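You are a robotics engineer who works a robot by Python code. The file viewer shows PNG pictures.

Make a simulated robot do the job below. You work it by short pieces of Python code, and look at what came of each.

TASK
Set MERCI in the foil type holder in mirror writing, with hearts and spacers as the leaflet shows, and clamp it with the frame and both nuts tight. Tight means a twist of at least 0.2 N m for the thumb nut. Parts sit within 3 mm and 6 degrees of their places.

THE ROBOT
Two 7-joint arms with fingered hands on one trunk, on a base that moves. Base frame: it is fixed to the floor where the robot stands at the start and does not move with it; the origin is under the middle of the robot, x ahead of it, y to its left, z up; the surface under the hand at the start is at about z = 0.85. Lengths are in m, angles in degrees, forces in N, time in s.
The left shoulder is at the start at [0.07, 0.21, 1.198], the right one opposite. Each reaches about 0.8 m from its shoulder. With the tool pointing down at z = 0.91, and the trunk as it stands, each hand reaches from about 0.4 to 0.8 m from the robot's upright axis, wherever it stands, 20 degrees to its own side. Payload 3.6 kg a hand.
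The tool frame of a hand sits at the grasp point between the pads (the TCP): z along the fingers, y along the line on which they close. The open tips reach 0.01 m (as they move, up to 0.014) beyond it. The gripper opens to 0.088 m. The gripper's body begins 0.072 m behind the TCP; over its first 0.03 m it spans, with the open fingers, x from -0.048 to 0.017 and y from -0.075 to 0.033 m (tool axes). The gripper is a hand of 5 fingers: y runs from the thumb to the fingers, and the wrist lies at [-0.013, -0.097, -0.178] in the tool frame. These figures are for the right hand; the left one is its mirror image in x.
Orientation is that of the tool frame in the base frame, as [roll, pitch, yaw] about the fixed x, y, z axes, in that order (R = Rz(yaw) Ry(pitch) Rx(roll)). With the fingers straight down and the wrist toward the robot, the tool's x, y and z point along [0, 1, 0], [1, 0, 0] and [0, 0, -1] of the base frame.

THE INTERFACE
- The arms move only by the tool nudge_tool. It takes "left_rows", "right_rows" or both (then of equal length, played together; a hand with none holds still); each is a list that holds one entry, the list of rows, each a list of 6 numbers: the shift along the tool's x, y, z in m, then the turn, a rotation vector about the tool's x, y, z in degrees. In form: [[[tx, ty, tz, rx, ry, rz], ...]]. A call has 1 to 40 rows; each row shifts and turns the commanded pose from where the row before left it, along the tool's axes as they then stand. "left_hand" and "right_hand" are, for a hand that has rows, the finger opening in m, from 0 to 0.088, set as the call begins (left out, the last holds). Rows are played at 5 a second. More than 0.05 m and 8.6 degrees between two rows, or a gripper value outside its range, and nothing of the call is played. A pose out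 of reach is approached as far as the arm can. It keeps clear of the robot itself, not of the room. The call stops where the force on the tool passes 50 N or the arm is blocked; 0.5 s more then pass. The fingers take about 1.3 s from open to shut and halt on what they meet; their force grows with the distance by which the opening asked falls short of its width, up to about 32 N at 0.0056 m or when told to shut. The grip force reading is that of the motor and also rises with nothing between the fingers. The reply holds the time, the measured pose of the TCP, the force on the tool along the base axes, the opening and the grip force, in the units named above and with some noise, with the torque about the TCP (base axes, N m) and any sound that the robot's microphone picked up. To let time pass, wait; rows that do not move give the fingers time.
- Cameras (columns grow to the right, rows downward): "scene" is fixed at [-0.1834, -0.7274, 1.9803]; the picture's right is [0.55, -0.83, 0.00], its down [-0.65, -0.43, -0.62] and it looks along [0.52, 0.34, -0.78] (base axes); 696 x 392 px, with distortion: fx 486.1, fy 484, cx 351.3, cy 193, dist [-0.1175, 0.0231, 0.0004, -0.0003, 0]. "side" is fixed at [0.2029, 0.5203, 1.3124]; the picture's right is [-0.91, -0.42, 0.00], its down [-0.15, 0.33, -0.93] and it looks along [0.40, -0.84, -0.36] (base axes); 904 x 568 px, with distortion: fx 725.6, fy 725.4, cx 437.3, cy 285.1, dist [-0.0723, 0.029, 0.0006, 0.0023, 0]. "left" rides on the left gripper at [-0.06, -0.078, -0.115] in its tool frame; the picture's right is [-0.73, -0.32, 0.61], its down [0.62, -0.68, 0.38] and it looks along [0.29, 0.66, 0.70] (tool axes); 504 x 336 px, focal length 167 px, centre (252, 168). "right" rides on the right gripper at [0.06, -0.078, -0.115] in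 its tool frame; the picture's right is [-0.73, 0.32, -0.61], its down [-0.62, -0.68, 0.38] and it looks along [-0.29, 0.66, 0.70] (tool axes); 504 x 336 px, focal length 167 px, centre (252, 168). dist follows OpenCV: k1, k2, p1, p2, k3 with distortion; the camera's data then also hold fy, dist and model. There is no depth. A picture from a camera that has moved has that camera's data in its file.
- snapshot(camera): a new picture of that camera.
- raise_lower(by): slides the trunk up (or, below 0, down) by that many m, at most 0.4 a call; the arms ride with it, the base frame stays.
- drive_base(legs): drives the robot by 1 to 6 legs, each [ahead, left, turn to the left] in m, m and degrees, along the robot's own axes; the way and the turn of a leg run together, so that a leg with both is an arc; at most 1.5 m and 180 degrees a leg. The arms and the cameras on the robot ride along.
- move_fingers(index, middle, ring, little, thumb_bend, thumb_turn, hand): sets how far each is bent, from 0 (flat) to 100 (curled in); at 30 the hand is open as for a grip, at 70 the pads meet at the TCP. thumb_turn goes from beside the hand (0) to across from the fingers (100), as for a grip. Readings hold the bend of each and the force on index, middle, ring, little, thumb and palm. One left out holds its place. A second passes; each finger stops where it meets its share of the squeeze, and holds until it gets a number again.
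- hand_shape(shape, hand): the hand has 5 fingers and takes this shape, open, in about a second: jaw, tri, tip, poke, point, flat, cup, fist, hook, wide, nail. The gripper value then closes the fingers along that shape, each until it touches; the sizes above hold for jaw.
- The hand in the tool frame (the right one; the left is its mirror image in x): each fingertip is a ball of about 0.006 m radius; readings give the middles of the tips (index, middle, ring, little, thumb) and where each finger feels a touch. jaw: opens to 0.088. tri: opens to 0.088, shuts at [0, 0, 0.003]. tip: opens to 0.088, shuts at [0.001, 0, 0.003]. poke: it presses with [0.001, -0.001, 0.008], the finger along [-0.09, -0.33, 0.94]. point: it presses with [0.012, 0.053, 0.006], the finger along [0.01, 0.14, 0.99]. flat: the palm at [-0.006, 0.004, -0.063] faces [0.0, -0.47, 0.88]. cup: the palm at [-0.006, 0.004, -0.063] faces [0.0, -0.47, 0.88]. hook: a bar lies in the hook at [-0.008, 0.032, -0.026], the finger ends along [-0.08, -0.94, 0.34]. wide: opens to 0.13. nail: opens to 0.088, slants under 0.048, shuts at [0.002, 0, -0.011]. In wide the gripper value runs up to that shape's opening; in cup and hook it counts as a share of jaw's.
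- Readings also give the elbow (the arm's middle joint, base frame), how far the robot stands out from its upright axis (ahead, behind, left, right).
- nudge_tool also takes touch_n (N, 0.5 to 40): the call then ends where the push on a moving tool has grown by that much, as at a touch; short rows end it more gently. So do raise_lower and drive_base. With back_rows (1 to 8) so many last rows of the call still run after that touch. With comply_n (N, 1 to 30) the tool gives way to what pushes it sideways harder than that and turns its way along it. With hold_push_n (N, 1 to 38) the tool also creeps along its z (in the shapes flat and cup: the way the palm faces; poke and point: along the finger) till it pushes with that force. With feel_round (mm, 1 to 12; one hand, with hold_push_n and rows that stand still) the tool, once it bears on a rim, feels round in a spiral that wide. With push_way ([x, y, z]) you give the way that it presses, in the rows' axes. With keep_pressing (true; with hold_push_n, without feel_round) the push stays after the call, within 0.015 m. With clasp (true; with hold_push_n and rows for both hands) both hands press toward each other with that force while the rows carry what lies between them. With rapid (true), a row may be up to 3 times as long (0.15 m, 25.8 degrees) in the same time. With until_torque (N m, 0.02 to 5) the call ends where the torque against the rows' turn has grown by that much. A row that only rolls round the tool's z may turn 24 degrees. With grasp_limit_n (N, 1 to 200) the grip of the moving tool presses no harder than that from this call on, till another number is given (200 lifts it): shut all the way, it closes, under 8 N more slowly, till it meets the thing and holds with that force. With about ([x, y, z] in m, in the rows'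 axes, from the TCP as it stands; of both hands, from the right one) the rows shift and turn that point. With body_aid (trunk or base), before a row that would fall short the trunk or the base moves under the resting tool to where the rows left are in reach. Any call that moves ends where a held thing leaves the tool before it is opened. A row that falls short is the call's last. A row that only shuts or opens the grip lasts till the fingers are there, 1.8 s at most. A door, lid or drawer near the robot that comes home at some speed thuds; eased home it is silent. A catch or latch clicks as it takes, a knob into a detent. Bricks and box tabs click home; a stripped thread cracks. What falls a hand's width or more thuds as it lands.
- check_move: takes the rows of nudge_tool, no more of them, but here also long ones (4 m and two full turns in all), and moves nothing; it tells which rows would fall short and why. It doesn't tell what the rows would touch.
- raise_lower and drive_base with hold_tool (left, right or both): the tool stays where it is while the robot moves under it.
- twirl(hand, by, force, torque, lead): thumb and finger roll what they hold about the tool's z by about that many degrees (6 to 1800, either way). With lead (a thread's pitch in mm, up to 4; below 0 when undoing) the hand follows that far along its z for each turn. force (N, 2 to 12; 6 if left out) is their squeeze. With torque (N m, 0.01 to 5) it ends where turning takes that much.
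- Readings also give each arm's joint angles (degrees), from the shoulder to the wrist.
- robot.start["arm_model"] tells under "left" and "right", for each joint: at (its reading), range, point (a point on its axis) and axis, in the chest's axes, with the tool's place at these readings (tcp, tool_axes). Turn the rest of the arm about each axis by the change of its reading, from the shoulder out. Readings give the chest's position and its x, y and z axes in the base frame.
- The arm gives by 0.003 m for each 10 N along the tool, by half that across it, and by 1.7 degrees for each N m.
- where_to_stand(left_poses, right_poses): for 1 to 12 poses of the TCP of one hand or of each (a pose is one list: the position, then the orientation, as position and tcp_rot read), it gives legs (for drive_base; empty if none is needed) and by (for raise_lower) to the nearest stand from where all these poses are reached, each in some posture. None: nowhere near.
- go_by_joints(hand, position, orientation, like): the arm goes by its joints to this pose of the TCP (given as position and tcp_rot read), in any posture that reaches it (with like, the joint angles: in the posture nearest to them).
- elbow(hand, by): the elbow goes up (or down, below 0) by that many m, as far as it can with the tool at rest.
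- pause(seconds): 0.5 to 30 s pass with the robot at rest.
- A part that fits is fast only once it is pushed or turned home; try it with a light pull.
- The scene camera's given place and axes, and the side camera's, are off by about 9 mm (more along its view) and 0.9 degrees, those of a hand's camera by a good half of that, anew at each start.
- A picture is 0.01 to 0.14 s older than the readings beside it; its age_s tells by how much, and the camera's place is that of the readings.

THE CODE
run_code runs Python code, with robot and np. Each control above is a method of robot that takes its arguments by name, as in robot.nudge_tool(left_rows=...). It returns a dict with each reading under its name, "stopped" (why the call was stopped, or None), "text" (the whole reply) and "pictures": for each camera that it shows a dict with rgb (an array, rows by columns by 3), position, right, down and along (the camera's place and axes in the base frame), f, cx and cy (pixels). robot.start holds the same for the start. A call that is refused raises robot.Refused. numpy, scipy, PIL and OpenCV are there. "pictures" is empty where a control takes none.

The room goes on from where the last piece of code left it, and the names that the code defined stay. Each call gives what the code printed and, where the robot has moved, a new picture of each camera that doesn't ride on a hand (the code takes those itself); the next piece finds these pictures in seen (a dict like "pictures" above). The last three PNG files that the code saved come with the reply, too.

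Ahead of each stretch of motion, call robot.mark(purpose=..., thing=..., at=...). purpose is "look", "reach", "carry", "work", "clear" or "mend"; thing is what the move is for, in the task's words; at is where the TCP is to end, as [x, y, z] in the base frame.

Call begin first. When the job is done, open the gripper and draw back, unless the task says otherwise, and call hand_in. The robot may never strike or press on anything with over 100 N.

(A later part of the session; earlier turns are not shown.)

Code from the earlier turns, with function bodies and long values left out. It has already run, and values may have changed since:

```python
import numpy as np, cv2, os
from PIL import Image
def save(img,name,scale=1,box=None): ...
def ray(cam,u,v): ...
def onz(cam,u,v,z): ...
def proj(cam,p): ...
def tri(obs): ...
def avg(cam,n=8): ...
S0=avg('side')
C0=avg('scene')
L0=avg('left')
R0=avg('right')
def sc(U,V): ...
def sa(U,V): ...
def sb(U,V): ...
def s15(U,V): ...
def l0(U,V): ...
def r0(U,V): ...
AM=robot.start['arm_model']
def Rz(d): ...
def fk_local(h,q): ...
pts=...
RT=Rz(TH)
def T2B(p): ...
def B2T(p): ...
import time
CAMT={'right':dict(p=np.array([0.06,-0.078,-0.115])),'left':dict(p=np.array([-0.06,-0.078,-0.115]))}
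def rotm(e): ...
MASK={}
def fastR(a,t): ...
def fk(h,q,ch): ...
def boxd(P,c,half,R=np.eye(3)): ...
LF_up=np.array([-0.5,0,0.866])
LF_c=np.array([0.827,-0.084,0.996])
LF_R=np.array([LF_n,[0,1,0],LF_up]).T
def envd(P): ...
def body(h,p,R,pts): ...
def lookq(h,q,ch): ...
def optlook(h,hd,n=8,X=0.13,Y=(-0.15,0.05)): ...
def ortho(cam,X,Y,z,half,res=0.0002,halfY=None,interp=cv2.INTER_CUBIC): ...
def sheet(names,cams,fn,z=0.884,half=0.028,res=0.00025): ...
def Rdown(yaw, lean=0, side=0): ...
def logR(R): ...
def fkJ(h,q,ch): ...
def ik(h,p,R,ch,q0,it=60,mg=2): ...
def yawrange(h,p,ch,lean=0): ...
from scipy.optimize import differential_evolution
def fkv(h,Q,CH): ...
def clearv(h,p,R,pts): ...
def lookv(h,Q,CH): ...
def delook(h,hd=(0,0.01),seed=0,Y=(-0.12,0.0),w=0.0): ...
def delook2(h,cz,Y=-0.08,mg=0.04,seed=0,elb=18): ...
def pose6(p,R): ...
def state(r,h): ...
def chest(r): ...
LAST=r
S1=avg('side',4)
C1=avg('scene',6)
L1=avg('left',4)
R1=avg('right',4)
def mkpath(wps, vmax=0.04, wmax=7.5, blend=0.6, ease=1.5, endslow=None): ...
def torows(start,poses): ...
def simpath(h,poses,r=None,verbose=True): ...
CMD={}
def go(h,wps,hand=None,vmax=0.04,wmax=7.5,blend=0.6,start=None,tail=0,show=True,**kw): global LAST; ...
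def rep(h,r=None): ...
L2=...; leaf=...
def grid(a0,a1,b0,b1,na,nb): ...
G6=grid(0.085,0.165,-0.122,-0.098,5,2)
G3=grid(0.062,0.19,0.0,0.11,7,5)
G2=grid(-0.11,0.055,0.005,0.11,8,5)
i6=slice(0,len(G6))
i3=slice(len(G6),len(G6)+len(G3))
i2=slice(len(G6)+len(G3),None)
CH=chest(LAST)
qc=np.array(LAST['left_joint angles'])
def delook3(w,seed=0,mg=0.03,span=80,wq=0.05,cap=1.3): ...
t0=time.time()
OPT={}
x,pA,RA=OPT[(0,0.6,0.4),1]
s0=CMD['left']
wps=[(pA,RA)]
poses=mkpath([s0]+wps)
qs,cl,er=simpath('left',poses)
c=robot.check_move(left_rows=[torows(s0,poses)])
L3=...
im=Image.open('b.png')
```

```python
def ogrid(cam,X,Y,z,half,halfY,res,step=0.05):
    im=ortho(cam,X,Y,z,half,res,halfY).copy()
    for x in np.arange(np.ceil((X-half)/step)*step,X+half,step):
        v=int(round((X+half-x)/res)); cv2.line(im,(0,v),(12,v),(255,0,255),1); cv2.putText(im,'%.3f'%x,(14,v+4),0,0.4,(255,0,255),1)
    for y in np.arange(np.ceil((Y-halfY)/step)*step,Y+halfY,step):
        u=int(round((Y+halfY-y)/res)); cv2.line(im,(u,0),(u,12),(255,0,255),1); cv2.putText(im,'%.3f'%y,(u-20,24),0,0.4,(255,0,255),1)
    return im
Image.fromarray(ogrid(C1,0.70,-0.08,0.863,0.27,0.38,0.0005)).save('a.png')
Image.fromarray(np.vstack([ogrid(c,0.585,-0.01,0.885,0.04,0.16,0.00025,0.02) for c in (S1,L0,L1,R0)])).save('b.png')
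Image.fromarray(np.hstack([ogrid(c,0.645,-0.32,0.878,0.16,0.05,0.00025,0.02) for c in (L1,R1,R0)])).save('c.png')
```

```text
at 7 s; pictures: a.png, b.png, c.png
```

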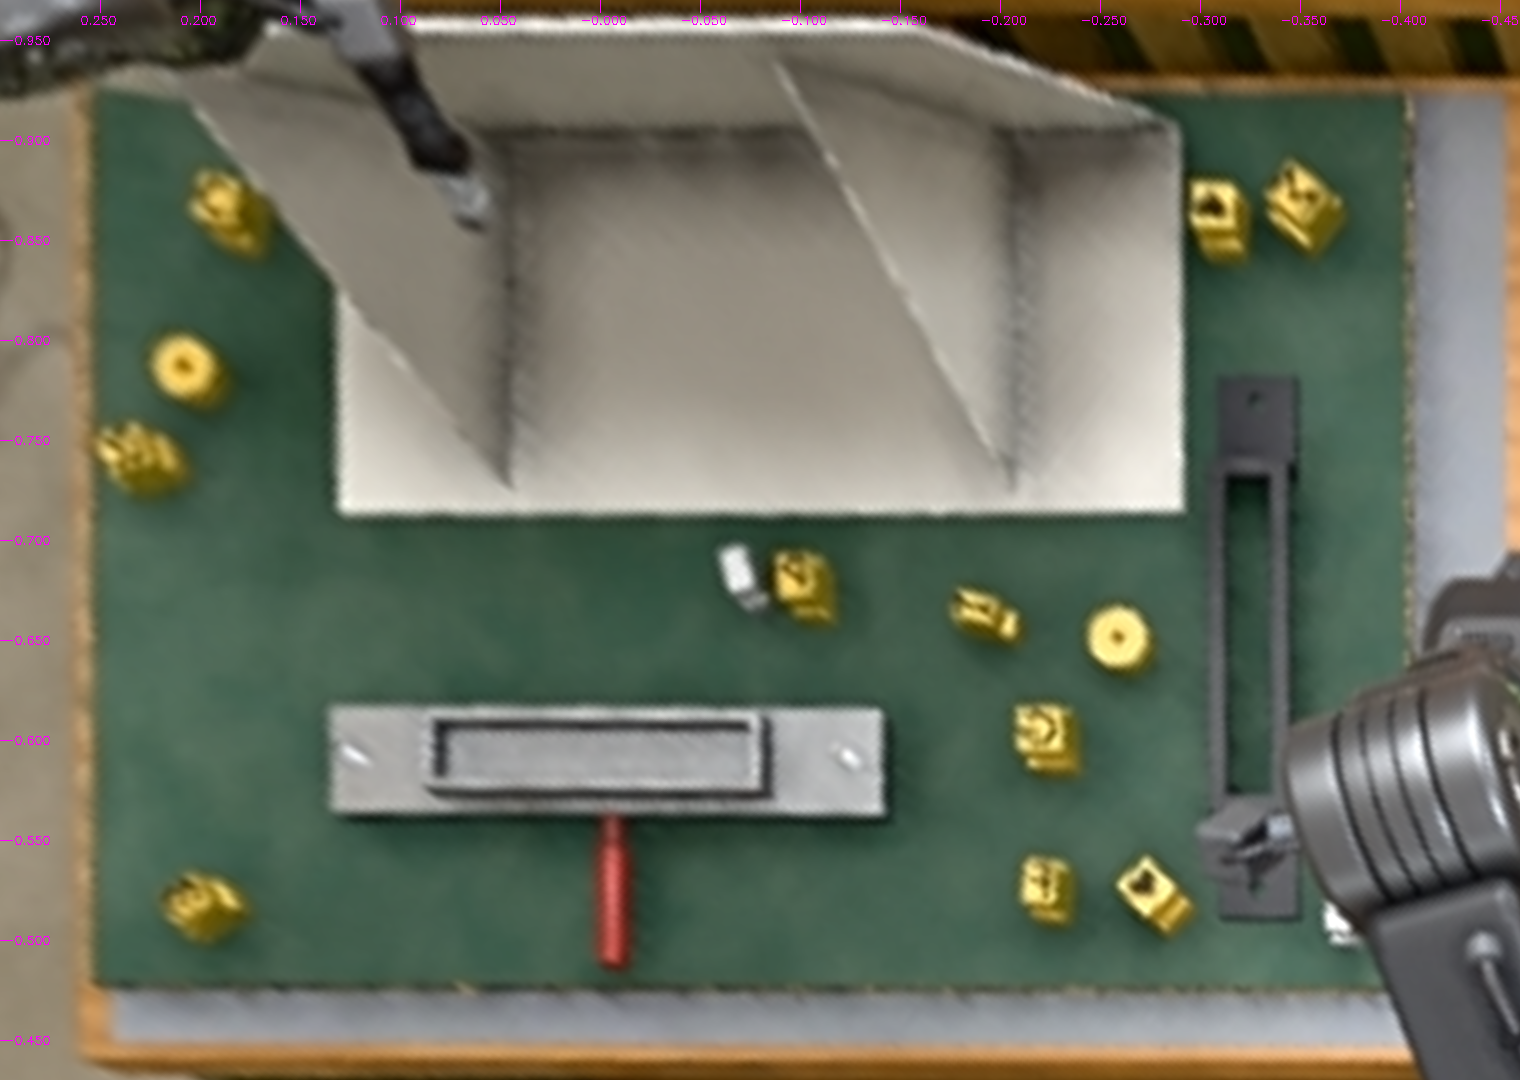

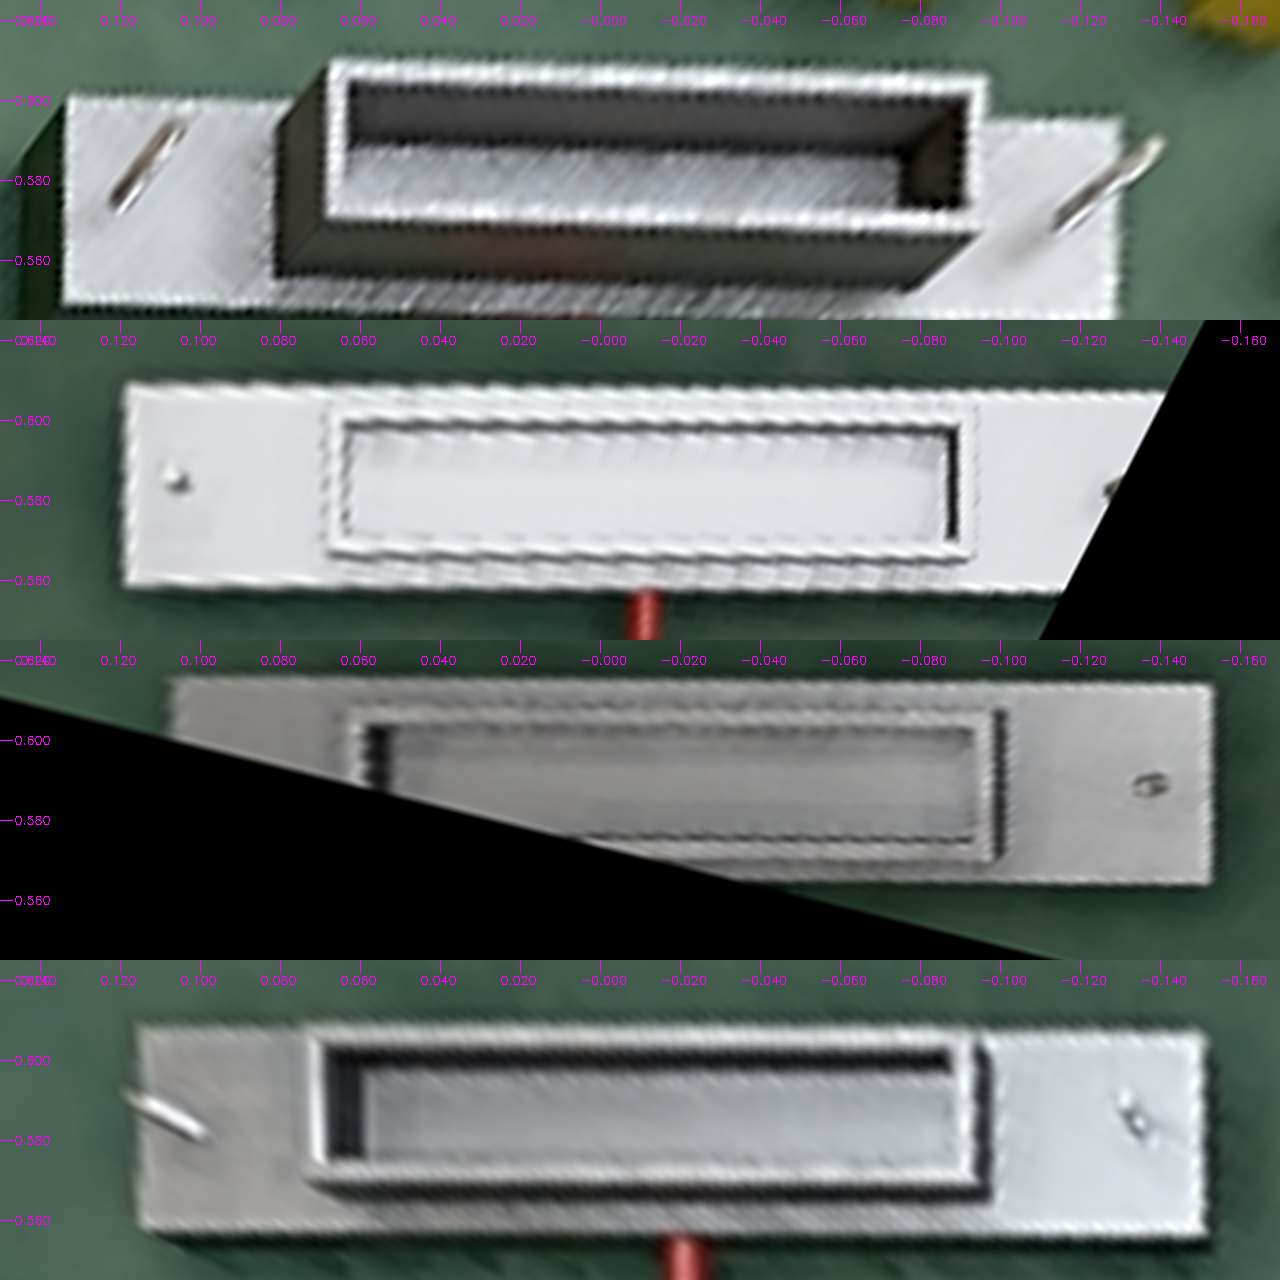

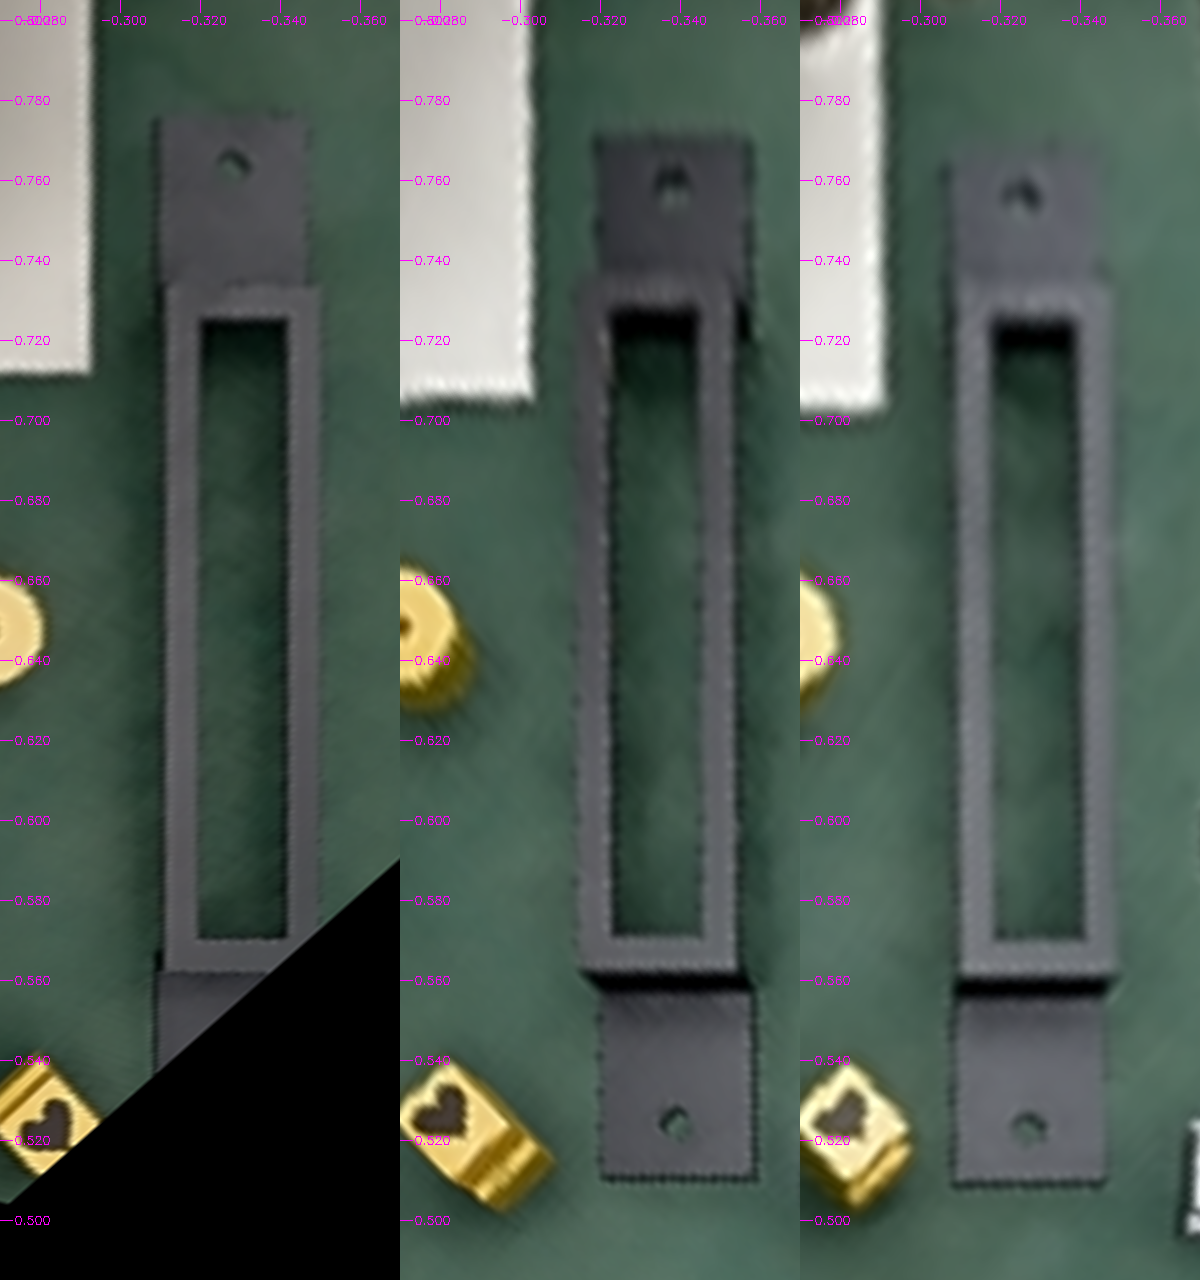

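```python
src=r'''
PAR={};PRI={}
def addp(n,v,s): PAR[n]=float(v);PRI[n]=(float(v),float(s))
VIEWS={}
def addview(n,cam,mount,odo=False,state=None,tool=None):
    VIEWS[n]=dict(cam=cam,mount=mount,odo=odo,state=dict(state or STATE),tool=tool,img=cam['rgb'].astype(np.float32),
        p=RT.T@np.array(cam['position']),R=RT.T@np.array([cam['right'],cam['down'],cam['along']]).T)
    U,_,Vt=np.linalg.svd(VIEWS[n]['R']);VIEWS[n]['R']=U@Vt
    if mount in('left','right'):
        for k in range(6): addp(f'v.{n}.{k}',0,0.0003 if k<3 else 0.0012)
def rv(v):
    t=np.sqrt(v[0]**2+v[1]**2+v[2]**2)
    return np.eye(3) if t<1e-12 else fastR(np.array(v)/t,t)
def toolpose(n,P):
    V=VIEWS[n];h=V['mount'];R=V['R'];p=V['p']
    if V['odo']:
        B=fastR((0,0,1),P['odo.a']);R=B@R;p=B@p+[P['odo.x'],P['odo.y'],0]
    d=[P[f'v.{n}.{k}'] for k in range(6)]
    Rt=R@CR[h].T; pt=p-Rt@CAMT[h]['p']
    return pt+d[:3],rv(d[3:])@Rt
def campose(n,P):
    V=VIEWS[n];h=V['mount'];m=[P[f'm.{h}.{k}'] for k in range(6)]
    if h in('left','right'):
        pt,Rt=toolpose(n,P);R=Rt@CR[h];p=pt+Rt@CAMT[h]['p']
    else: R=V['R'];p=V['p']
    return p+R@m[:3],R@rv(m[3:])
def ccam(n,P=None):
    p,R=campose(n,P or PAR);c=dict(VIEWS[n]['cam']);R=RT@R
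    c.update(position=RT@p,right=R[:,0],down=R[:,1],along=R[:,2]);return c
def vproj(n,P,X):
    p,R=campose(n,P);c=VIEWS[n]['cam'];q=(X-p)@R;z=np.maximum(q[:,2],1e-3);x=q[:,0]/z;y=q[:,1]/z
    if 'dist' in c:
        k1,k2,p1,p2,k3=c['dist'];r2=np.minimum(x*x+y*y,1.5);g=1+k1*r2+k2*r2*r2
        x,y=x*g+2*p1*x*y+p2*(r2+2*x*x),y*g+p1*(r2+2*y*y)+2*p2*x*y
    return np.stack([c['f']*x+c['cx'],c.get('fy',c['f'])*y+c['cy']],1)
def rect(lx,ly,z,ox=0,oy=0):
    c=[(ox+lx/2,oy+ly/2,z),(ox-lx/2,oy+ly/2,z),(ox-lx/2,oy-ly/2,z),(ox+lx/2,oy-ly/2,z)]
    return [(c[i],c[(i+1)%4]) for i in range(4)]
def verts(lx,ly,z0,z1,ox=0,oy=0):
    return [((ox+a*lx/2,oy+b*ly/2,z0),(ox+a*lx/2,oy+b*ly/2,z1)) for a in(1,-1) for b in(1,-1)]
def circ(r,z,ox=0,oy=0,n=20):
    c=[(ox+r*np.cos(2*np.pi*i/n),oy+r*np.sin(2*np.pi*i/n),z) for i in range(n)];return [(c[i],c[(i+1)%n]) for i in range(n)]
def bx(lx,ly,z0,z1,ox=0,oy=0): return ((ox,oy,(z0+z1)/2),(lx/2,ly/2,(z1-z0)/2))
def shape(kind,P):
    if kind=='mat': return rect(P['mat.lx'],P['mat.ly'],0),[]
    if kind=='leaf':
        lx,ly,t=P['leaf.lx'],P['leaf.ly'],P['leaf.t'];e=rect(lx,ly,t)[:3]
        e+=[((P['leaf.tx'],ly/2,P['leaf.tz']),(P['leaf.tx'],-ly/2,P['leaf.tz']))]
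        return e,[]
    if kind=='holder':
        H=P['h.H'];T=H+P['h.Hw'];Wo,Lo,Wi,Li=P['h.Wo'],P['h.Lo'],P['h.Wi'],P['h.Li'];w=(Wo-Wi)/2;l=(Lo-Li)/2
        e=rect(P['h.W'],P['h.L'],H)+rect(Wo,Lo,T)+rect(Wi,Li,T)+rect(Wo,Lo,H)+rect(Wi,Li,H)
        return e,[bx(P['h.W'],P['h.L'],0,H)]+[bx(w,Lo,H,T,s*(Wi+w)/2,0) for s in(1,-1)]+[bx(Wo,l,H,T,0,s*(Li+l)/2) for s in(1,-1)]
    if kind=='frame':
        W,L,t,Lb,T,tb,Wi,Li=[P['f.'+k] for k in('W','L','t','Lb','T','tb','Wi','Li')];lt=(L-Lb)/2;w=(W-Wi)/2;l=(Lb-Li)/2
        e=rect(W,Lb,T)+rect(Wi,Li,T);b=[]
        for s in(1,-1):
            e+=rect(W,lt,t,0,s*(Lb+lt)/2)+circ(P['f.r'],t,0,s*P['f.pitch']/2,10)
            b+=[bx(W,lt,0,t,0,s*(Lb+lt)/2),bx(w,Lb,T-tb,T,s*(Wi+w)/2,0),bx(W,l,T-tb,T,0,s*(Li+l)/2),bx(W,0.003,0,T,0,s*(Lb/2-0.0015))]
        return e,b
    if kind=='nut': return circ(P['n.r'],P['n.h'])+circ(P['n.r'],0),[bx(1.75*P['n.r'],0.95*P['n.r'],0,P['n.h']),bx(0.95*P['n.r'],1.75*P['n.r'],0,P['n.h']),bx(1.4*P['n.r'],1.4*P['n.r'],0,P['n.h'])]
    w=P['w.'+kind];lb,hb,lt=P['t.lb'],P['t.hb'],P['t.lt'];H=P['t.Hs'] if kind=='sp' else P['t.H']
    e=rect(lt,w,H)+verts(lt,w,hb,H)+rect(lb,w,0)+verts(lb,w,0,hb)
    for s in(1,-1):
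        e+=[((s*lb/2,w/2,hb),(s*lb/2,-w/2,hb))]+[((s*lb/2,b*w/2,hb),(s*lt/2,b*w/2,hb)) for b in(1,-1)]
    return e,[bx(lb,w,0,hb),bx(lt,w,hb,H)]
OBJ={}
def addobj(n,kind,x,y,yaw,z=0.0,s=0.01,sy=0.2,on='mat',held=None,sz=None,st=None):
    OBJ[n]=dict(kind=kind,on=on,held=held)
    addp(n+'.x',x,s);addp(n+'.y',y,s);addp(n+'.a',np.radians(yaw),sy)
    if sz: addp(n+'.z',z,sz)
    if st: addp(n+'.rx',0,st);addp(n+'.ry',0,st)
DOWN=np.array([[0,1,0],[1,0,0],[0,0,-1.]]).T
def objpose(n,P,view=None):
    o=OBJ[n];R=fastR((0,0,1),P[n+'.a']);p=np.array([P[n+'.x'],P[n+'.y'],P.get(n+'.z',0)])
    if n+'.rx' in P: R=R@rv([P[n+'.rx'],P[n+'.ry'],0])
    if o['held']:
        if view is not None and VIEWS[view]['mount']==o['held']: pt,Rt=toolpose(view,P)
        else: pt,Rt=VIEWS[view]['tool'][o['held']]
        B=Rt@DOWN.T;return pt+B@p,B@R
    p[2]+=P['z0']+(P['h.H'] if o['on']=='holder' else 0)
    return p,R
_sc={}
def shp(kind,P):
    key=(kind,)+tuple(P[k] for k in SHK(kind))
    if key not in _sc:
        if len(_sc)>3000: _sc.clear()
        e,b=shape(kind,P);_sc[key]=(np.array(e,float),b)
    return _sc[key]
_shk={}
def SHK(kind):
    if kind not in _shk:
        pre={'mat':('mat.l',),'leaf':('leaf.l','leaf.t'),'holder':('h.',),'frame':('f.',),'nut':('n.',)}.get(kind,('t.','w.'+kind))
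        _shk[kind]=[k for k in PAR if k.startswith(pre)]
    return _shk[kind]
def visible(view,X,P):
    c,Rc=campose(view,P);ok=np.ones(len(X),bool);V=VIEWS[view]
    bs=[]
    for n in V['state'].values():
        p,R=objpose(n,P,view)
        for cc,hh in shp(OBJ[n]['kind'],P)[1]: bs.append((p+R@cc,np.array(hh)-0.00015,R))
    bs.append((LF_c,np.array([0.001,0.208,0.146]),LF_R))
    for cc,hh,R in bs:
        o=(X-cc)@R;d=(c-X)@R;d=np.where(np.abs(d)<1e-9,1e-9,d)
        t1=(-hh-o)/d;t2=(hh-o)/d;tn=np.minimum(t1,t2).max(1);tf=np.maximum(t1,t2).min(1)
        ok&=~((tn<tf)&(tf>0)&(tn<1))
    ok&=((X-c)@Rc[:,2])>0.02
    uv=vproj(view,P,X);H,W=V['img'].shape[:2]
    ok&=(uv[:,0]>3)&(uv[:,0]<W-3)&(uv[:,1]>3)&(uv[:,1]<H-3)
    if V.get('mask') is not None:
        i=np.clip(uv,0,[W-1,H-1]).astype(int);ok&=~V['mask'][i[:,1],i[:,0]]
    return ok
def samples(view,P,objs=None,step=2.0):
    out=[]
    for n in VIEWS[view]['state'].values():
        if objs is not None and n not in objs: continue
        p,R=objpose(n,P,view);El=shp(OBJ[n]['kind'],P)[0];E=El@R.T+p
        uv=vproj(view,P,E.reshape(-1,3)).reshape(-1,2,2);ln=np.linalg.norm(uv[:,0]-uv[:,1],axis=1)
        idx=[];t=[]
        for i,l in enumerate(ln):
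            if OBJ[n]['kind'] in('nut',) or (OBJ[n]['kind']=='frame' and np.linalg.norm(El[i,0]-El[i,1])<0.004): k=1;ts=[0.5]
            elif l<2.5: continue
            else:
                k=int(np.clip((l-2)/step,1,40));m=min(1.2/l,0.5);ts=m+(np.arange(k)+0.5)/k*(1-2*m)
            idx+=[i]*k;t+=list(ts)
        if not idx: continue
        idx=np.array(idx);t=np.array(t)[:,None];X=E[idx,0]*(1-t)+E[idx,1]*t
        ok=visible(view,X,P)
        if ok.any():
            X=X[ok];idx=idx[ok];D=E[idx,1]-E[idx,0];D/=np.linalg.norm(D,axis=1)[:,None]
            u=vproj(view,P,X);tg=vproj(view,P,X+1e-4*D)-u;tg/=np.linalg.norm(tg,axis=1)[:,None]+1e-12
            out.append(dict(view=view,obj=n,idx=idx,t=t[ok],u=u,tg=tg))
    return out
def measure(s,rad=2.0):
    img=VIEWS[s['view']]['img'];u,tg=s['u'],s['tg'];nr=np.stack([-tg[:,1],tg[:,0]],1)
    d=np.arange(-rad-1,rad+1.01,0.25);prof=0
    for a in(-1,0,1):
        q=(u[:,None]+nr[:,None]*d[None,:,None]+a*tg[:,None]*0.8-0.5).astype(np.float32)
        prof=prof+cv2.remap(img,q[...,0],q[...,1],cv2.INTER_CUBIC,borderMode=cv2.BORDER_REPLICATE)/3
    df=prof[:,6:]-prof[:,:-6];g=np.linalg.norm(df,axis=2);dd=d[3:-3]
    pk=(g[:,1:-1]>=g[:,:-2])&(g[:,1:-1]>g[:,2:])
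    sc_=np.where(pk,g[:,1:-1]*np.exp(-0.5*(dd[1:-1]/(0.7*rad))**2),0);j=sc_.argmax(1)+1;i=np.arange(len(u))
    a,b,c=g[i,j-1],g[i,j],g[i,j+1];off=dd[j]+0.25*np.clip(0.5*(a-c)/np.minimum(a-2*b+c,-1e-6),-1,1)
    w=np.clip((b-12)/60,0,1)*(sc_.max(1)>0)
    s.update(n=nr,m=u+nr*off[:,None],w=w,off=off);return s
PTS=[]
def fit(views,free,objs=None,rads=(2.5,2,1.5,1.5),pts=None,sig=0.5,edges=True,verbose=True,wfun=None):
    free=[k for k in PAR if free(k)] if callable(free) else list(free)
    pts=pts or []
    for rad in rads:
        SS=[measure(s,rad) for v in views for s in samples(v,PAR,objs)] if edges else []
        for s in SS:
            s['w']=s['w']*min(1,np.sqrt(40/len(s['w'])))*(wfun(s) if wfun else 1)
        def rs(s,P):
            p,R=objpose(s['obj'],P,s['view']);E=shp(OBJ[s['obj']]['kind'],P)[0][s['idx']]
            X=(E[:,0]*(1-s['t'])+E[:,1]*s['t'])@R.T+p
            return ((vproj(s['view'],P,X)-s['m'])*s['n']).sum(1)
        def rp(q,P): return (vproj(q[0],P,np.array([q[1](P)]))[0]-q[2])
        class Rec(dict):
            def __init__(s,d): dict.__init__(s,d);s.u=set()
            def __getitem__(s,k): s.u.add(k);return dict.__getitem__(s,k)
            def get(s,k,d=None): s.u.add(k);return dict.get(s,k,d)
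        items=[(rs,s,s['w'],sig) for s in SS]+[(rp,q,np.ones(2),q[3]) for q in pts]
        ix={k:i for i,k in enumerate(free)}
        JJ=[]
        for f,s,w,sg in items:
            rec=Rec(PAR);r0=f(s,rec);ks=[k for k in rec.u if k in ix];J=np.zeros((len(r0),len(ks)))
            for j,k in enumerate(ks):
                v=PAR[k];PAR[k]=v+1e-5;J[:,j]=(f(s,PAR)-r0)/1e-5;PAR[k]=v
            JJ.append((r0,J,np.array([ix[k] for k in ks],int),w,sg))
        x=np.zeros(len(free));pm=np.array([PAR[k]-PRI[k][0] for k in free]);ps=np.array([PRI[k][1] for k in free])
        for it in range(6):
            A=np.diag(1/ps**2);b=pm/ps**2
            for r0,J,ii,w,sg in JJ:
                if len(ii)==0: continue
                r=r0+J@x[ii];cs=(max(0.35*rad,0.4) if sg==sig and edges else 3*sg)
                W=w**2/sg**2/(1+(r/cs)**2)*(1 if (it or edges) else (1+(r/cs)**2))
                A[np.ix_(ii,ii)]+=J.T@(J*W[:,None]);b[ii]+=J.T@(W*r0)
            x=-np.linalg.solve(A,b)
        for k,v in zip(free,x): PAR[k]+=v
    Cv=np.linalg.inv(A);SD.update({k:np.sqrt(Cv[i,i]) for i,k in enumerate(free)})
    if verbose:
        o={}
        for (f,s,w,sg),(r0,J,ii,_,_) in zip(items,JJ):
            r=r0+J@x[ii];o.setdefault(s['view'] if isinstance(s,dict) else 'pt'+s[0],[]).extend(np.abs(r[w>0.1]))
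        print('median px',{k:(round(float(np.median(v)),2),len(v)) for k,v in o.items() if len(v)})
SD={}
def show(pre):
    print({k:(round(float(np.degrees(v)),2) if k.endswith(('.a','.rx','.ry')) or (k[:2] in('m.','v.') and k[-1] in'345') else round(float(v*1000),1),round(float(np.degrees(SD.get(k,0)) if k.endswith(('.a','.rx','.ry')) or (k[:2] in('m.','v.') and k[-1] in'345') else SD.get(k,0)*1000),2)) for k,v in PAR.items() if k.startswith(pre)})
def overlay(view,box,scale,objs=None,draw=True):
    im=np.array(Image.fromarray(VIEWS[view]['cam']['rgb']).crop(box).resize((int((box[2]-box[0])*scale),int((box[3]-box[1])*scale)),Image.BICUBIC))
    if draw:
        for s in samples(view,PAR,objs,step=0.8):
            for u in (s['u']-box[:2])*scale: cv2.circle(im,(int(u[0]),int(u[1])),1,(255,0,255),-1)
    return im
def around(view,X,half,size=330,draw=True,objs=None):
    u=vproj(view,PAR,np.array([X]))[0];b=(int(u[0]-half),int(u[1]-half),int(u[0]-half)+2*half,int(u[1]-half)+2*half)
    return overlay(view,b,size/(2*half)+1e-9,objs,draw)[:size,:size]
def sv(im,fn): Image.fromarray(im).save(fn)
'''
exec(src)
CR={}
for h in('left','right'):
    U,_,Vt=np.linalg.svd(CAMT[h]['R']);CR[h]=U@Vt
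for m,(s1,s2) in dict(side=(0.008,0.012),scene=(0.008,0.012),left=(0.004,0.008),right=(0.004,0.008)).items():
    for k in range(6): addp(f'm.{m}.{k}',0,(s1*(1.6 if k==2 else 1)) if k<3 else s2)
addp('odo.x',0,0.005);addp('odo.y',0,0.005);addp('odo.a',0,0.01)
addp('z0',0.861,0.01)
for k,v,s in [('mat.lx',0.446,.01),('mat.ly',0.655,.01),('leaf.lx',0.192,.01),('leaf.ly',0.42,.005),('leaf.t',0.002,.001),('leaf.tx',-0.056,.01),('leaf.tz',0.265,.01),
 ('h.W',0.052,.003),('h.L',0.268,.005),('h.H',0.013,.003),('h.Hw',0.011,.003),('h.Wo',0.039,.002),('h.Lo',0.163,.003),('h.Wi',0.031,.002),('h.Li',0.155,.003),('h.pitch',0.238,.004),('h.sh',0.014,.004),
 ('f.W',0.039,.002),('f.L',0.266,.005),('f.t',0.003,.001),('f.Lb',0.172,.004),('f.T',0.016,.003),('f.tb',0.003,.001),('f.Wi',0.022,.002),('f.Li',0.155,.003),('f.r',0.0035,.001),('f.pitch',0.238,.004),
 ('n.r',0.014,.002),('n.h',0.014,.003),('t.lb',0.030,.002),('t.hb',0.012,.002),('t.lt',0.020,.002),('t.H',0.024,.003),('t.Hs',0.020,.003),
 ('w.sp',0.012,.002),('w.heart',0.02,.002),('w.M',0.022,.002),('w.E',0.016,.002),('w.R',0.018,.002),('w.C',0.018,.002),('w.I',0.012,.002),('w.P',0.017,.002),('w.G',0.02,.002),('w.F',0.015,.002)]: addp(k,v,s)
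addobj('mat','mat',0.70,-0.075,0,sy=0.02);addobj('leaf','leaf',0.808,-0.082,0,sy=0.02);addobj('holder','holder',0.587,-0.012,0,sy=0.02);addobj('frame','frame',0.645,-0.329,90,sy=0.02)
for n,k,x,y,a in [('E','E',0.515,0.187,120),('R','R',0.738,0.214,120),('C','C',0.862,0.167,170),('sp1','sp',0.678,-0.083,12),('P','P',0.674,-0.114,0),('I','I',0.656,-0.198,75),('G','G',0.597,-0.23,0),('F','F',0.521,-0.226,0),('heart1','heart',0.517,-0.28,45),('sp2','sp',0.507,-0.375,0),('heart2','heart',0.852,-0.312,180),('M','M',0.858,-0.355,135),('nutL','nut',0.778,0.193,0),('nutR','nut',0.645,-0.264,0)]:
    addobj(n,k,x,y,a,sy=0.2 if k!='nut' else 1e-4)
STATE={n:n for n in OBJ}
for n,c,m,o in [('S1',S1,'side',0),('C1',C1,'scene',0),('L0',L0,'left',1),('R0',R0,'right',1),('L1',L1,'left',0),('R1',R1,'right',0),('L2',L2,'left',0),('L3',L3,'left',0)]:
    addview(n,c,m,bool(o))
    if m in('left','right'): VIEWS[n]['mask']=MASK[m]<2
VIEWS['L1']['mask']=VIEWS['L1']['mask']
def op(n,f):
    def g(P):
        p,R=objpose(n,P);return p+R@np.array(f(P))
    return g
lf=lambda a,b:op('leaf',lambda P:(a*P['leaf.lx']/2,b*P['leaf.ly']/2,P['leaf.t']))
lt_=lambda b:op('leaf',lambda P:(P['leaf.tx'],b*P['leaf.ly']/2,P['leaf.tz']))
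hp=lambda a,b:op('holder',lambda P:(a*P['h.W']/2,b*P['h.L']/2,P['h.H']))
mp=lambda a,b:op('mat',lambda P:(a*P['mat.lx']/2,b*P['mat.ly']/2,0))
nt=lambda n:op(n,lambda P:(0,0,P['n.h']))
tp=lambda n:op(n,lambda P:(0,0,P['t.H']))
nm={id(S0):'S1',id(C0):'C1',id(L0):'L0',id(R0):'R0'}
PT=[]
for k,f in dict(base_nl=lf(-1,1),base_nr=lf(-1,-1),top_l=lt_(1),top_r=lt_(-1),far_l=lf(1,1),hold_nl=hp(-1,1),hold_fl=hp(1,1),hold_nr=hp(-1,-1),hold_fr=hp(1,-1),nutL=nt('nutL'),nutR=nt('nutR'),mat_nr=mp(-1,-1),mat_nl=mp(-1,1),E=tp('E'),heart1=tp('heart1')).items():
    for c,u,v in pts[k]: PT.append((nm[id(c)],f,np.array([u,v]),0.8))
for v,s,l in [('L1',2.5,[(lf(-1,-1),957,493),(lf(-1,1),614,699),(lt_(-1),851,291),(lt_(1),384,673),(hp(1,-1),889,701),(hp(-1,-1),942,784),(hp(1,1),639,818),(nt('nutR'),997,582),(mp(1,-1),893,289)]),
 ('R1',2.5,[(lf(-1,-1),380,229),(mp(-1,-1),277,487),(mp(1,-1),556,236),(nt('nutR'),291,227),(hp(1,-1),85,122),(tp('heart1'),148,315)]),
 ('L2',3,[(lt_(1),110,426),(lf(1,1),590,298),(lf(1,-1),930,613),(mp(1,1),485,162),(mp(1,-1),1007,664)]),('L3',3,[(mp(1,-1),1214,617),(lf(1,-1),1095,634)])]:
    for f,U,V in l: PT.append((v,f,np.array([U,V])/s,0.8))
fit([],lambda k:True,pts=PT,edges=False,rads=(2,2,2))
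show(('m.','odo','z0','mat','leaf','holder','h.W','h.L','h.H'))
t0=time.time()
big=['mat','leaf','holder','frame']
fit(list(VIEWS),lambda k:True,objs=big,pts=PT,rads=(3,2.5,2,1.5))
show(('m.','odo','z0','mat','leaf','holder','h.','f.','frame'));print(time.time()-t0)
sv(overlay('S1',(170,230,700,500),2.8),'a.png');sv(overlay('L1',(200,100,504,336),4.5),'b.png');sv(overlay('R0',(0,0,290,290),4),'c.png')
```

```text
Traceback (most recent call last):
  File "code18", line 236, in <module>
    for c,u,v in pts[k]: PT.append((nm[id(c)],f,np.array([u,v]),0.8))
                 ~~~^^^
IndexError: only integers, slices (`:`), ellipsis (`...`), numpy.newaxis (`None`) and integer or boolean arrays are valid indices
at 7 s; pictures: none, as the robot has not moved
```

```python
PK={
'base_nl':[sb(493,329),sc(445,349),l0(800,440),r0(401,138)],
'base_nr':[sa(362,234),sc(803,707),r0(611,443)],
'top_l':[s15(388,257),sc(492,68),l0(668,266)],
'top_r':[s15(747,201),sc(918,430)],
'far_l':[sb(202,140),l0(765,315)],
'hold_nl':[sb(808,487),sc(283,428),l0(841,585),r0(233,118)],
'hold_fl':[sb(693,418),sc(338,397),l0(825,528),r0(302,122)],
'hold_nr':[sa(430,440),r0(417,385)],
'hold_fr':[sa(318,393),r0(467,366)],
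'nutL':[sb(197,287),sc(461,257),l0(731,408),r0(421,87)],
'nutR':[sa(455,270),sc(701,720),r0(563,449)],
'mat_nr':[sa(1026,340),sc(635,1018),r0(505,700)],
'mat_nl':[s15(478,778),sc(110,383)],
'E':[sb(718,617),sc(186,398),l0(784,647),r0(92,25)],
'heart1':[sa(758,338),sc(570,825),r0(475,537)],
}
PT=[]
for k,f in dict(base_nl=lf(-1,1),base_nr=lf(-1,-1),top_l=lt_(1),top_r=lt_(-1),far_l=lf(1,1),hold_nl=hp(-1,1),hold_fl=hp(1,1),hold_nr=hp(-1,-1),hold_fr=hp(1,-1),nutL=nt('nutL'),nutR=nt('nutR'),mat_nr=mp(-1,-1),mat_nl=mp(-1,1),E=tp('E'),heart1=tp('heart1')).items():
    for c,u,v in PK[k]: PT.append((nm[id(c)],f,np.array([u,v]),0.8))
for v,s,l in [('L1',2.5,[(lf(-1,-1),957,493),(lf(-1,1),614,699),(lt_(-1),851,291),(lt_(1),384,673),(hp(1,-1),889,701),(hp(-1,-1),942,784),(hp(1,1),639,818),(nt('nutR'),997,582),(mp(1,-1),893,289)]),
 ('R1',2.5,[(lf(-1,-1),380,229),(mp(-1,-1),277,487),(mp(1,-1),556,236),(nt('nutR'),291,227),(hp(1,-1),85,122),(tp('heart1'),148,315)]),
 ('L2',3,[(lt_(1),110,426),(lf(1,1),590,298),(lf(1,-1),930,613),(mp(1,1),485,162),(mp(1,-1),1007,664)]),('L3',3,[(mp(1,-1),1214,617),(lf(1,-1),1095,634)])]:
    for f,U,V in l: PT.append((v,f,np.array([U,V])/s,0.8))
fit([],lambda k:True,pts=PT,edges=False,rads=(2,2,2))
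show(('m.','odo','z0','mat','leaf','holder','h.W','h.L','h.H'))
t0=time.time()
big=['mat','leaf','holder','frame']
fit(list(VIEWS),lambda k:True,objs=big,pts=PT,rads=(3,2.5,2,1.5))
show(('m.','odo','z0','mat','leaf','holder','h.','f.','frame'));print(time.time()-t0)
def svi(im,fn): Image.fromarray(im).save(fn)
svi(overlay('S1',(170,230,700,500),2.8),'a.png');svi(overlay('L1',(200,100,504,336),4.5),'b.png');svi(overlay('R0',(0,0,290,290),4),'c.png')
```

```text
median px {'ptS1': (0.27, 30), 'ptC1': (0.21, 24), 'ptL0': (0.17, 14), 'ptR0': (0.3, 22), 'ptL1': (0.32, 18), 'ptR1': (0.33, 12), 'ptL2': (0.33, 10), 'ptL3': (0.41, 4)}
{'m.side.0': (4.5, 3.95), 'm.side.1': (1.3, 3.57), 'm.side.2': (10.0, 4.56), 'm.side.3': (0.16, 0.19), 'm.side.4': (-0.17, 0.2), 'm.side.5': (-0.57, 0.14), 'm.scene.0': (-0.4, 5.85), 'm.scene.1': (-2.6, 5.89), 'm.scene.2': (-2.0, 6.05), 'm.scene.3': (-0.14, 0.24), 'm.scene.4': (0.14, 0.24), 'm.scene.5': (0.15, 0.24), 'm.left.0': (-2.3, 2.07), 'm.left.1': (-2.9, 1.89), 'm.left.2': (-7.5, 2.49), 'm.left.3': (-0.23, 0.17), 'm.left.4': (-0.27, 0.2), 'm.left.5': (0.05, 0.18), 'm.right.0': (-1.3, 2.44), 'm.right.1': (-0.9, 2.4), 'm.right.2': (-5.1, 3.13), 'm.right.3': (-0.39, 0.25), 'm.right.4': (0.2, 0.27), 'm.right.5': (-0.04, 0.23), 'odo.x': (1.7, 1.37), 'odo.y': (-1.4, 2.47), 'odo.a': (-0.03, 0.19), 'z0': (862.3, 2.34), 'mat.lx': (445.7, 2.03), 'mat.ly': (652.6, 2.78), 'leaf.lx': (190.2, 1.42), 'leaf.ly': (418.2, 1.85), 'leaf.t': (2.9, 0.77), 'leaf.tx': (-54.5, 1.17), 'leaf.tz': (265.4, 1.36), 'h.W': (51.7, 0.75), 'h.L': (269.6, 1.35), 'h.H': (14.1, 0.81), 'h.Hw': (11.0, 3.0), 'h.Wo': (39.0, 2.0), 'h.Lo': (163.0, 3.0), 'h.Wi': (31.0, 2.0), 'h.Li': (155.0, 3.0), 'mat.x': (701.3, 1.91), 'mat.y': (-78.9, 1.31), 'mat.a': (-0.11, 0.19), 'leaf.x': (810.0,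 2.0), 'leaf.y': (-86.4, 1.16), 'leaf.a': (0.16, 0.2), 'holder.x': (585.5, 1.99), 'holder.y': (-15.6, 1.33), 'holder.a': (-0.17, 0.24)}
median px {'S1': (0.16, 851), 'C1': (0.27, 617), 'L0': (0.34, 518), 'R0': (0.25, 682), 'L1': (0.2, 630), 'R1': (0.2, 312), 'L2': (0.24, 226), 'L3': (0.11, 35), 'ptS1': (0.32, 30), 'ptC1': (0.25, 24), 'ptL0': (0.3, 14), 'ptR0': (0.46, 22), 'ptL1': (0.31, 18), 'ptR1': (0.67, 12), 'ptL2': (0.67, 10), 'ptL3': (0.57, 4)}
{'m.side.0': (4.2, 2.45), 'm.side.1': (1.8, 1.57), 'm.side.2': (13.1, 3.65), 'm.side.3': (0.18, 0.06), 'm.side.4': (-0.04, 0.12), 'm.side.5': (-0.57, 0.06), 'm.scene.0': (2.2, 4.09), 'm.scene.1': (-1.1, 2.91), 'm.scene.2': (4.5, 4.16), 'm.scene.3': (-0.14, 0.11), 'm.scene.4': (0.1, 0.16), 'm.scene.5': (0.21, 0.12), 'm.left.0': (0.4, 1.25), 'm.left.1': (-1.6, 1.01), 'm.left.2': (-7.7, 2.08), 'm.left.3': (-0.08, 0.08), 'm.left.4': (-0.3, 0.07), 'm.left.5': (-0.06, 0.11), 'm.right.0': (-2.9, 1.52), 'm.right.1': (-2.3, 1.41), 'm.right.2': (-5.6, 2.44), 'm.right.3': (-0.5, 0.12), 'm.right.4': (0.54, 0.13), 'm.right.5': (-0.37, 0.11), 'odo.x': (1.8, 0.9), 'odo.y': (0.6, 1.46), 'odo.a': (-0.15, 0.08), 'z0': (863.2, 1.76), 'mat.lx': (448.1, 1.22), 'mat.ly': (654.0, 1.88), 'leaf.lx': (192.7, 1.17), 'leaf.ly': (417.6, 1.24), 'leaf.t': (3.2, 0.25), 'leaf.tx': (-54.1, 0.65), 'leaf.tz': (264.0, 0.83), 'h.W': (51.9, 0.32), 'h.L': (269.4, 0.92), 'h.H': (12.8, 0.27), 'h.Hw': (9.9, 0.25), 'h.Wo': (35.1, 0.35), 'h.Lo': (160.4, 0.9), 'h.Wi': (32.5, 0.36), 'h.Li': (158.8, 0.79), 'h.pitch': (238.0, 4.0), 'h.sh': (14.0, 4.0), 'f.W': (37.5, 0.39), 'f.L': (264.7, 1.34), 'f.t': (1.4, 0.47), 'f.Lb': (169.5, 1.11), 'f.T': (13.0, 0.28), 'f.tb': (3.0, 1.0), 'f.Wi': (24.3, 0.39), 'f.Li': (157.6, 0.97), 'f.r': (4.0, 0.59), 'f.pitch': (238.1, 1.66), 'mat.x':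 (701.0, 1.44), 'mat.y': (-79.9, 0.84), 'mat.a': (-0.2, 0.11), 'leaf.x': (808.7, 1.49), 'leaf.y': (-88.1, 0.85), 'leaf.a': (0.07, 0.12), 'holder.x': (585.2, 1.55), 'holder.y': (-17.5, 0.92), 'holder.a': (-0.29, 0.14), 'frame.x': (645.3, 1.5), 'frame.y': (-333.6, 1.01), 'frame.a': (90.02, 0.17)}
2.2520296573638916
at 7 s; pictures: a.png, b.png, c.png
```

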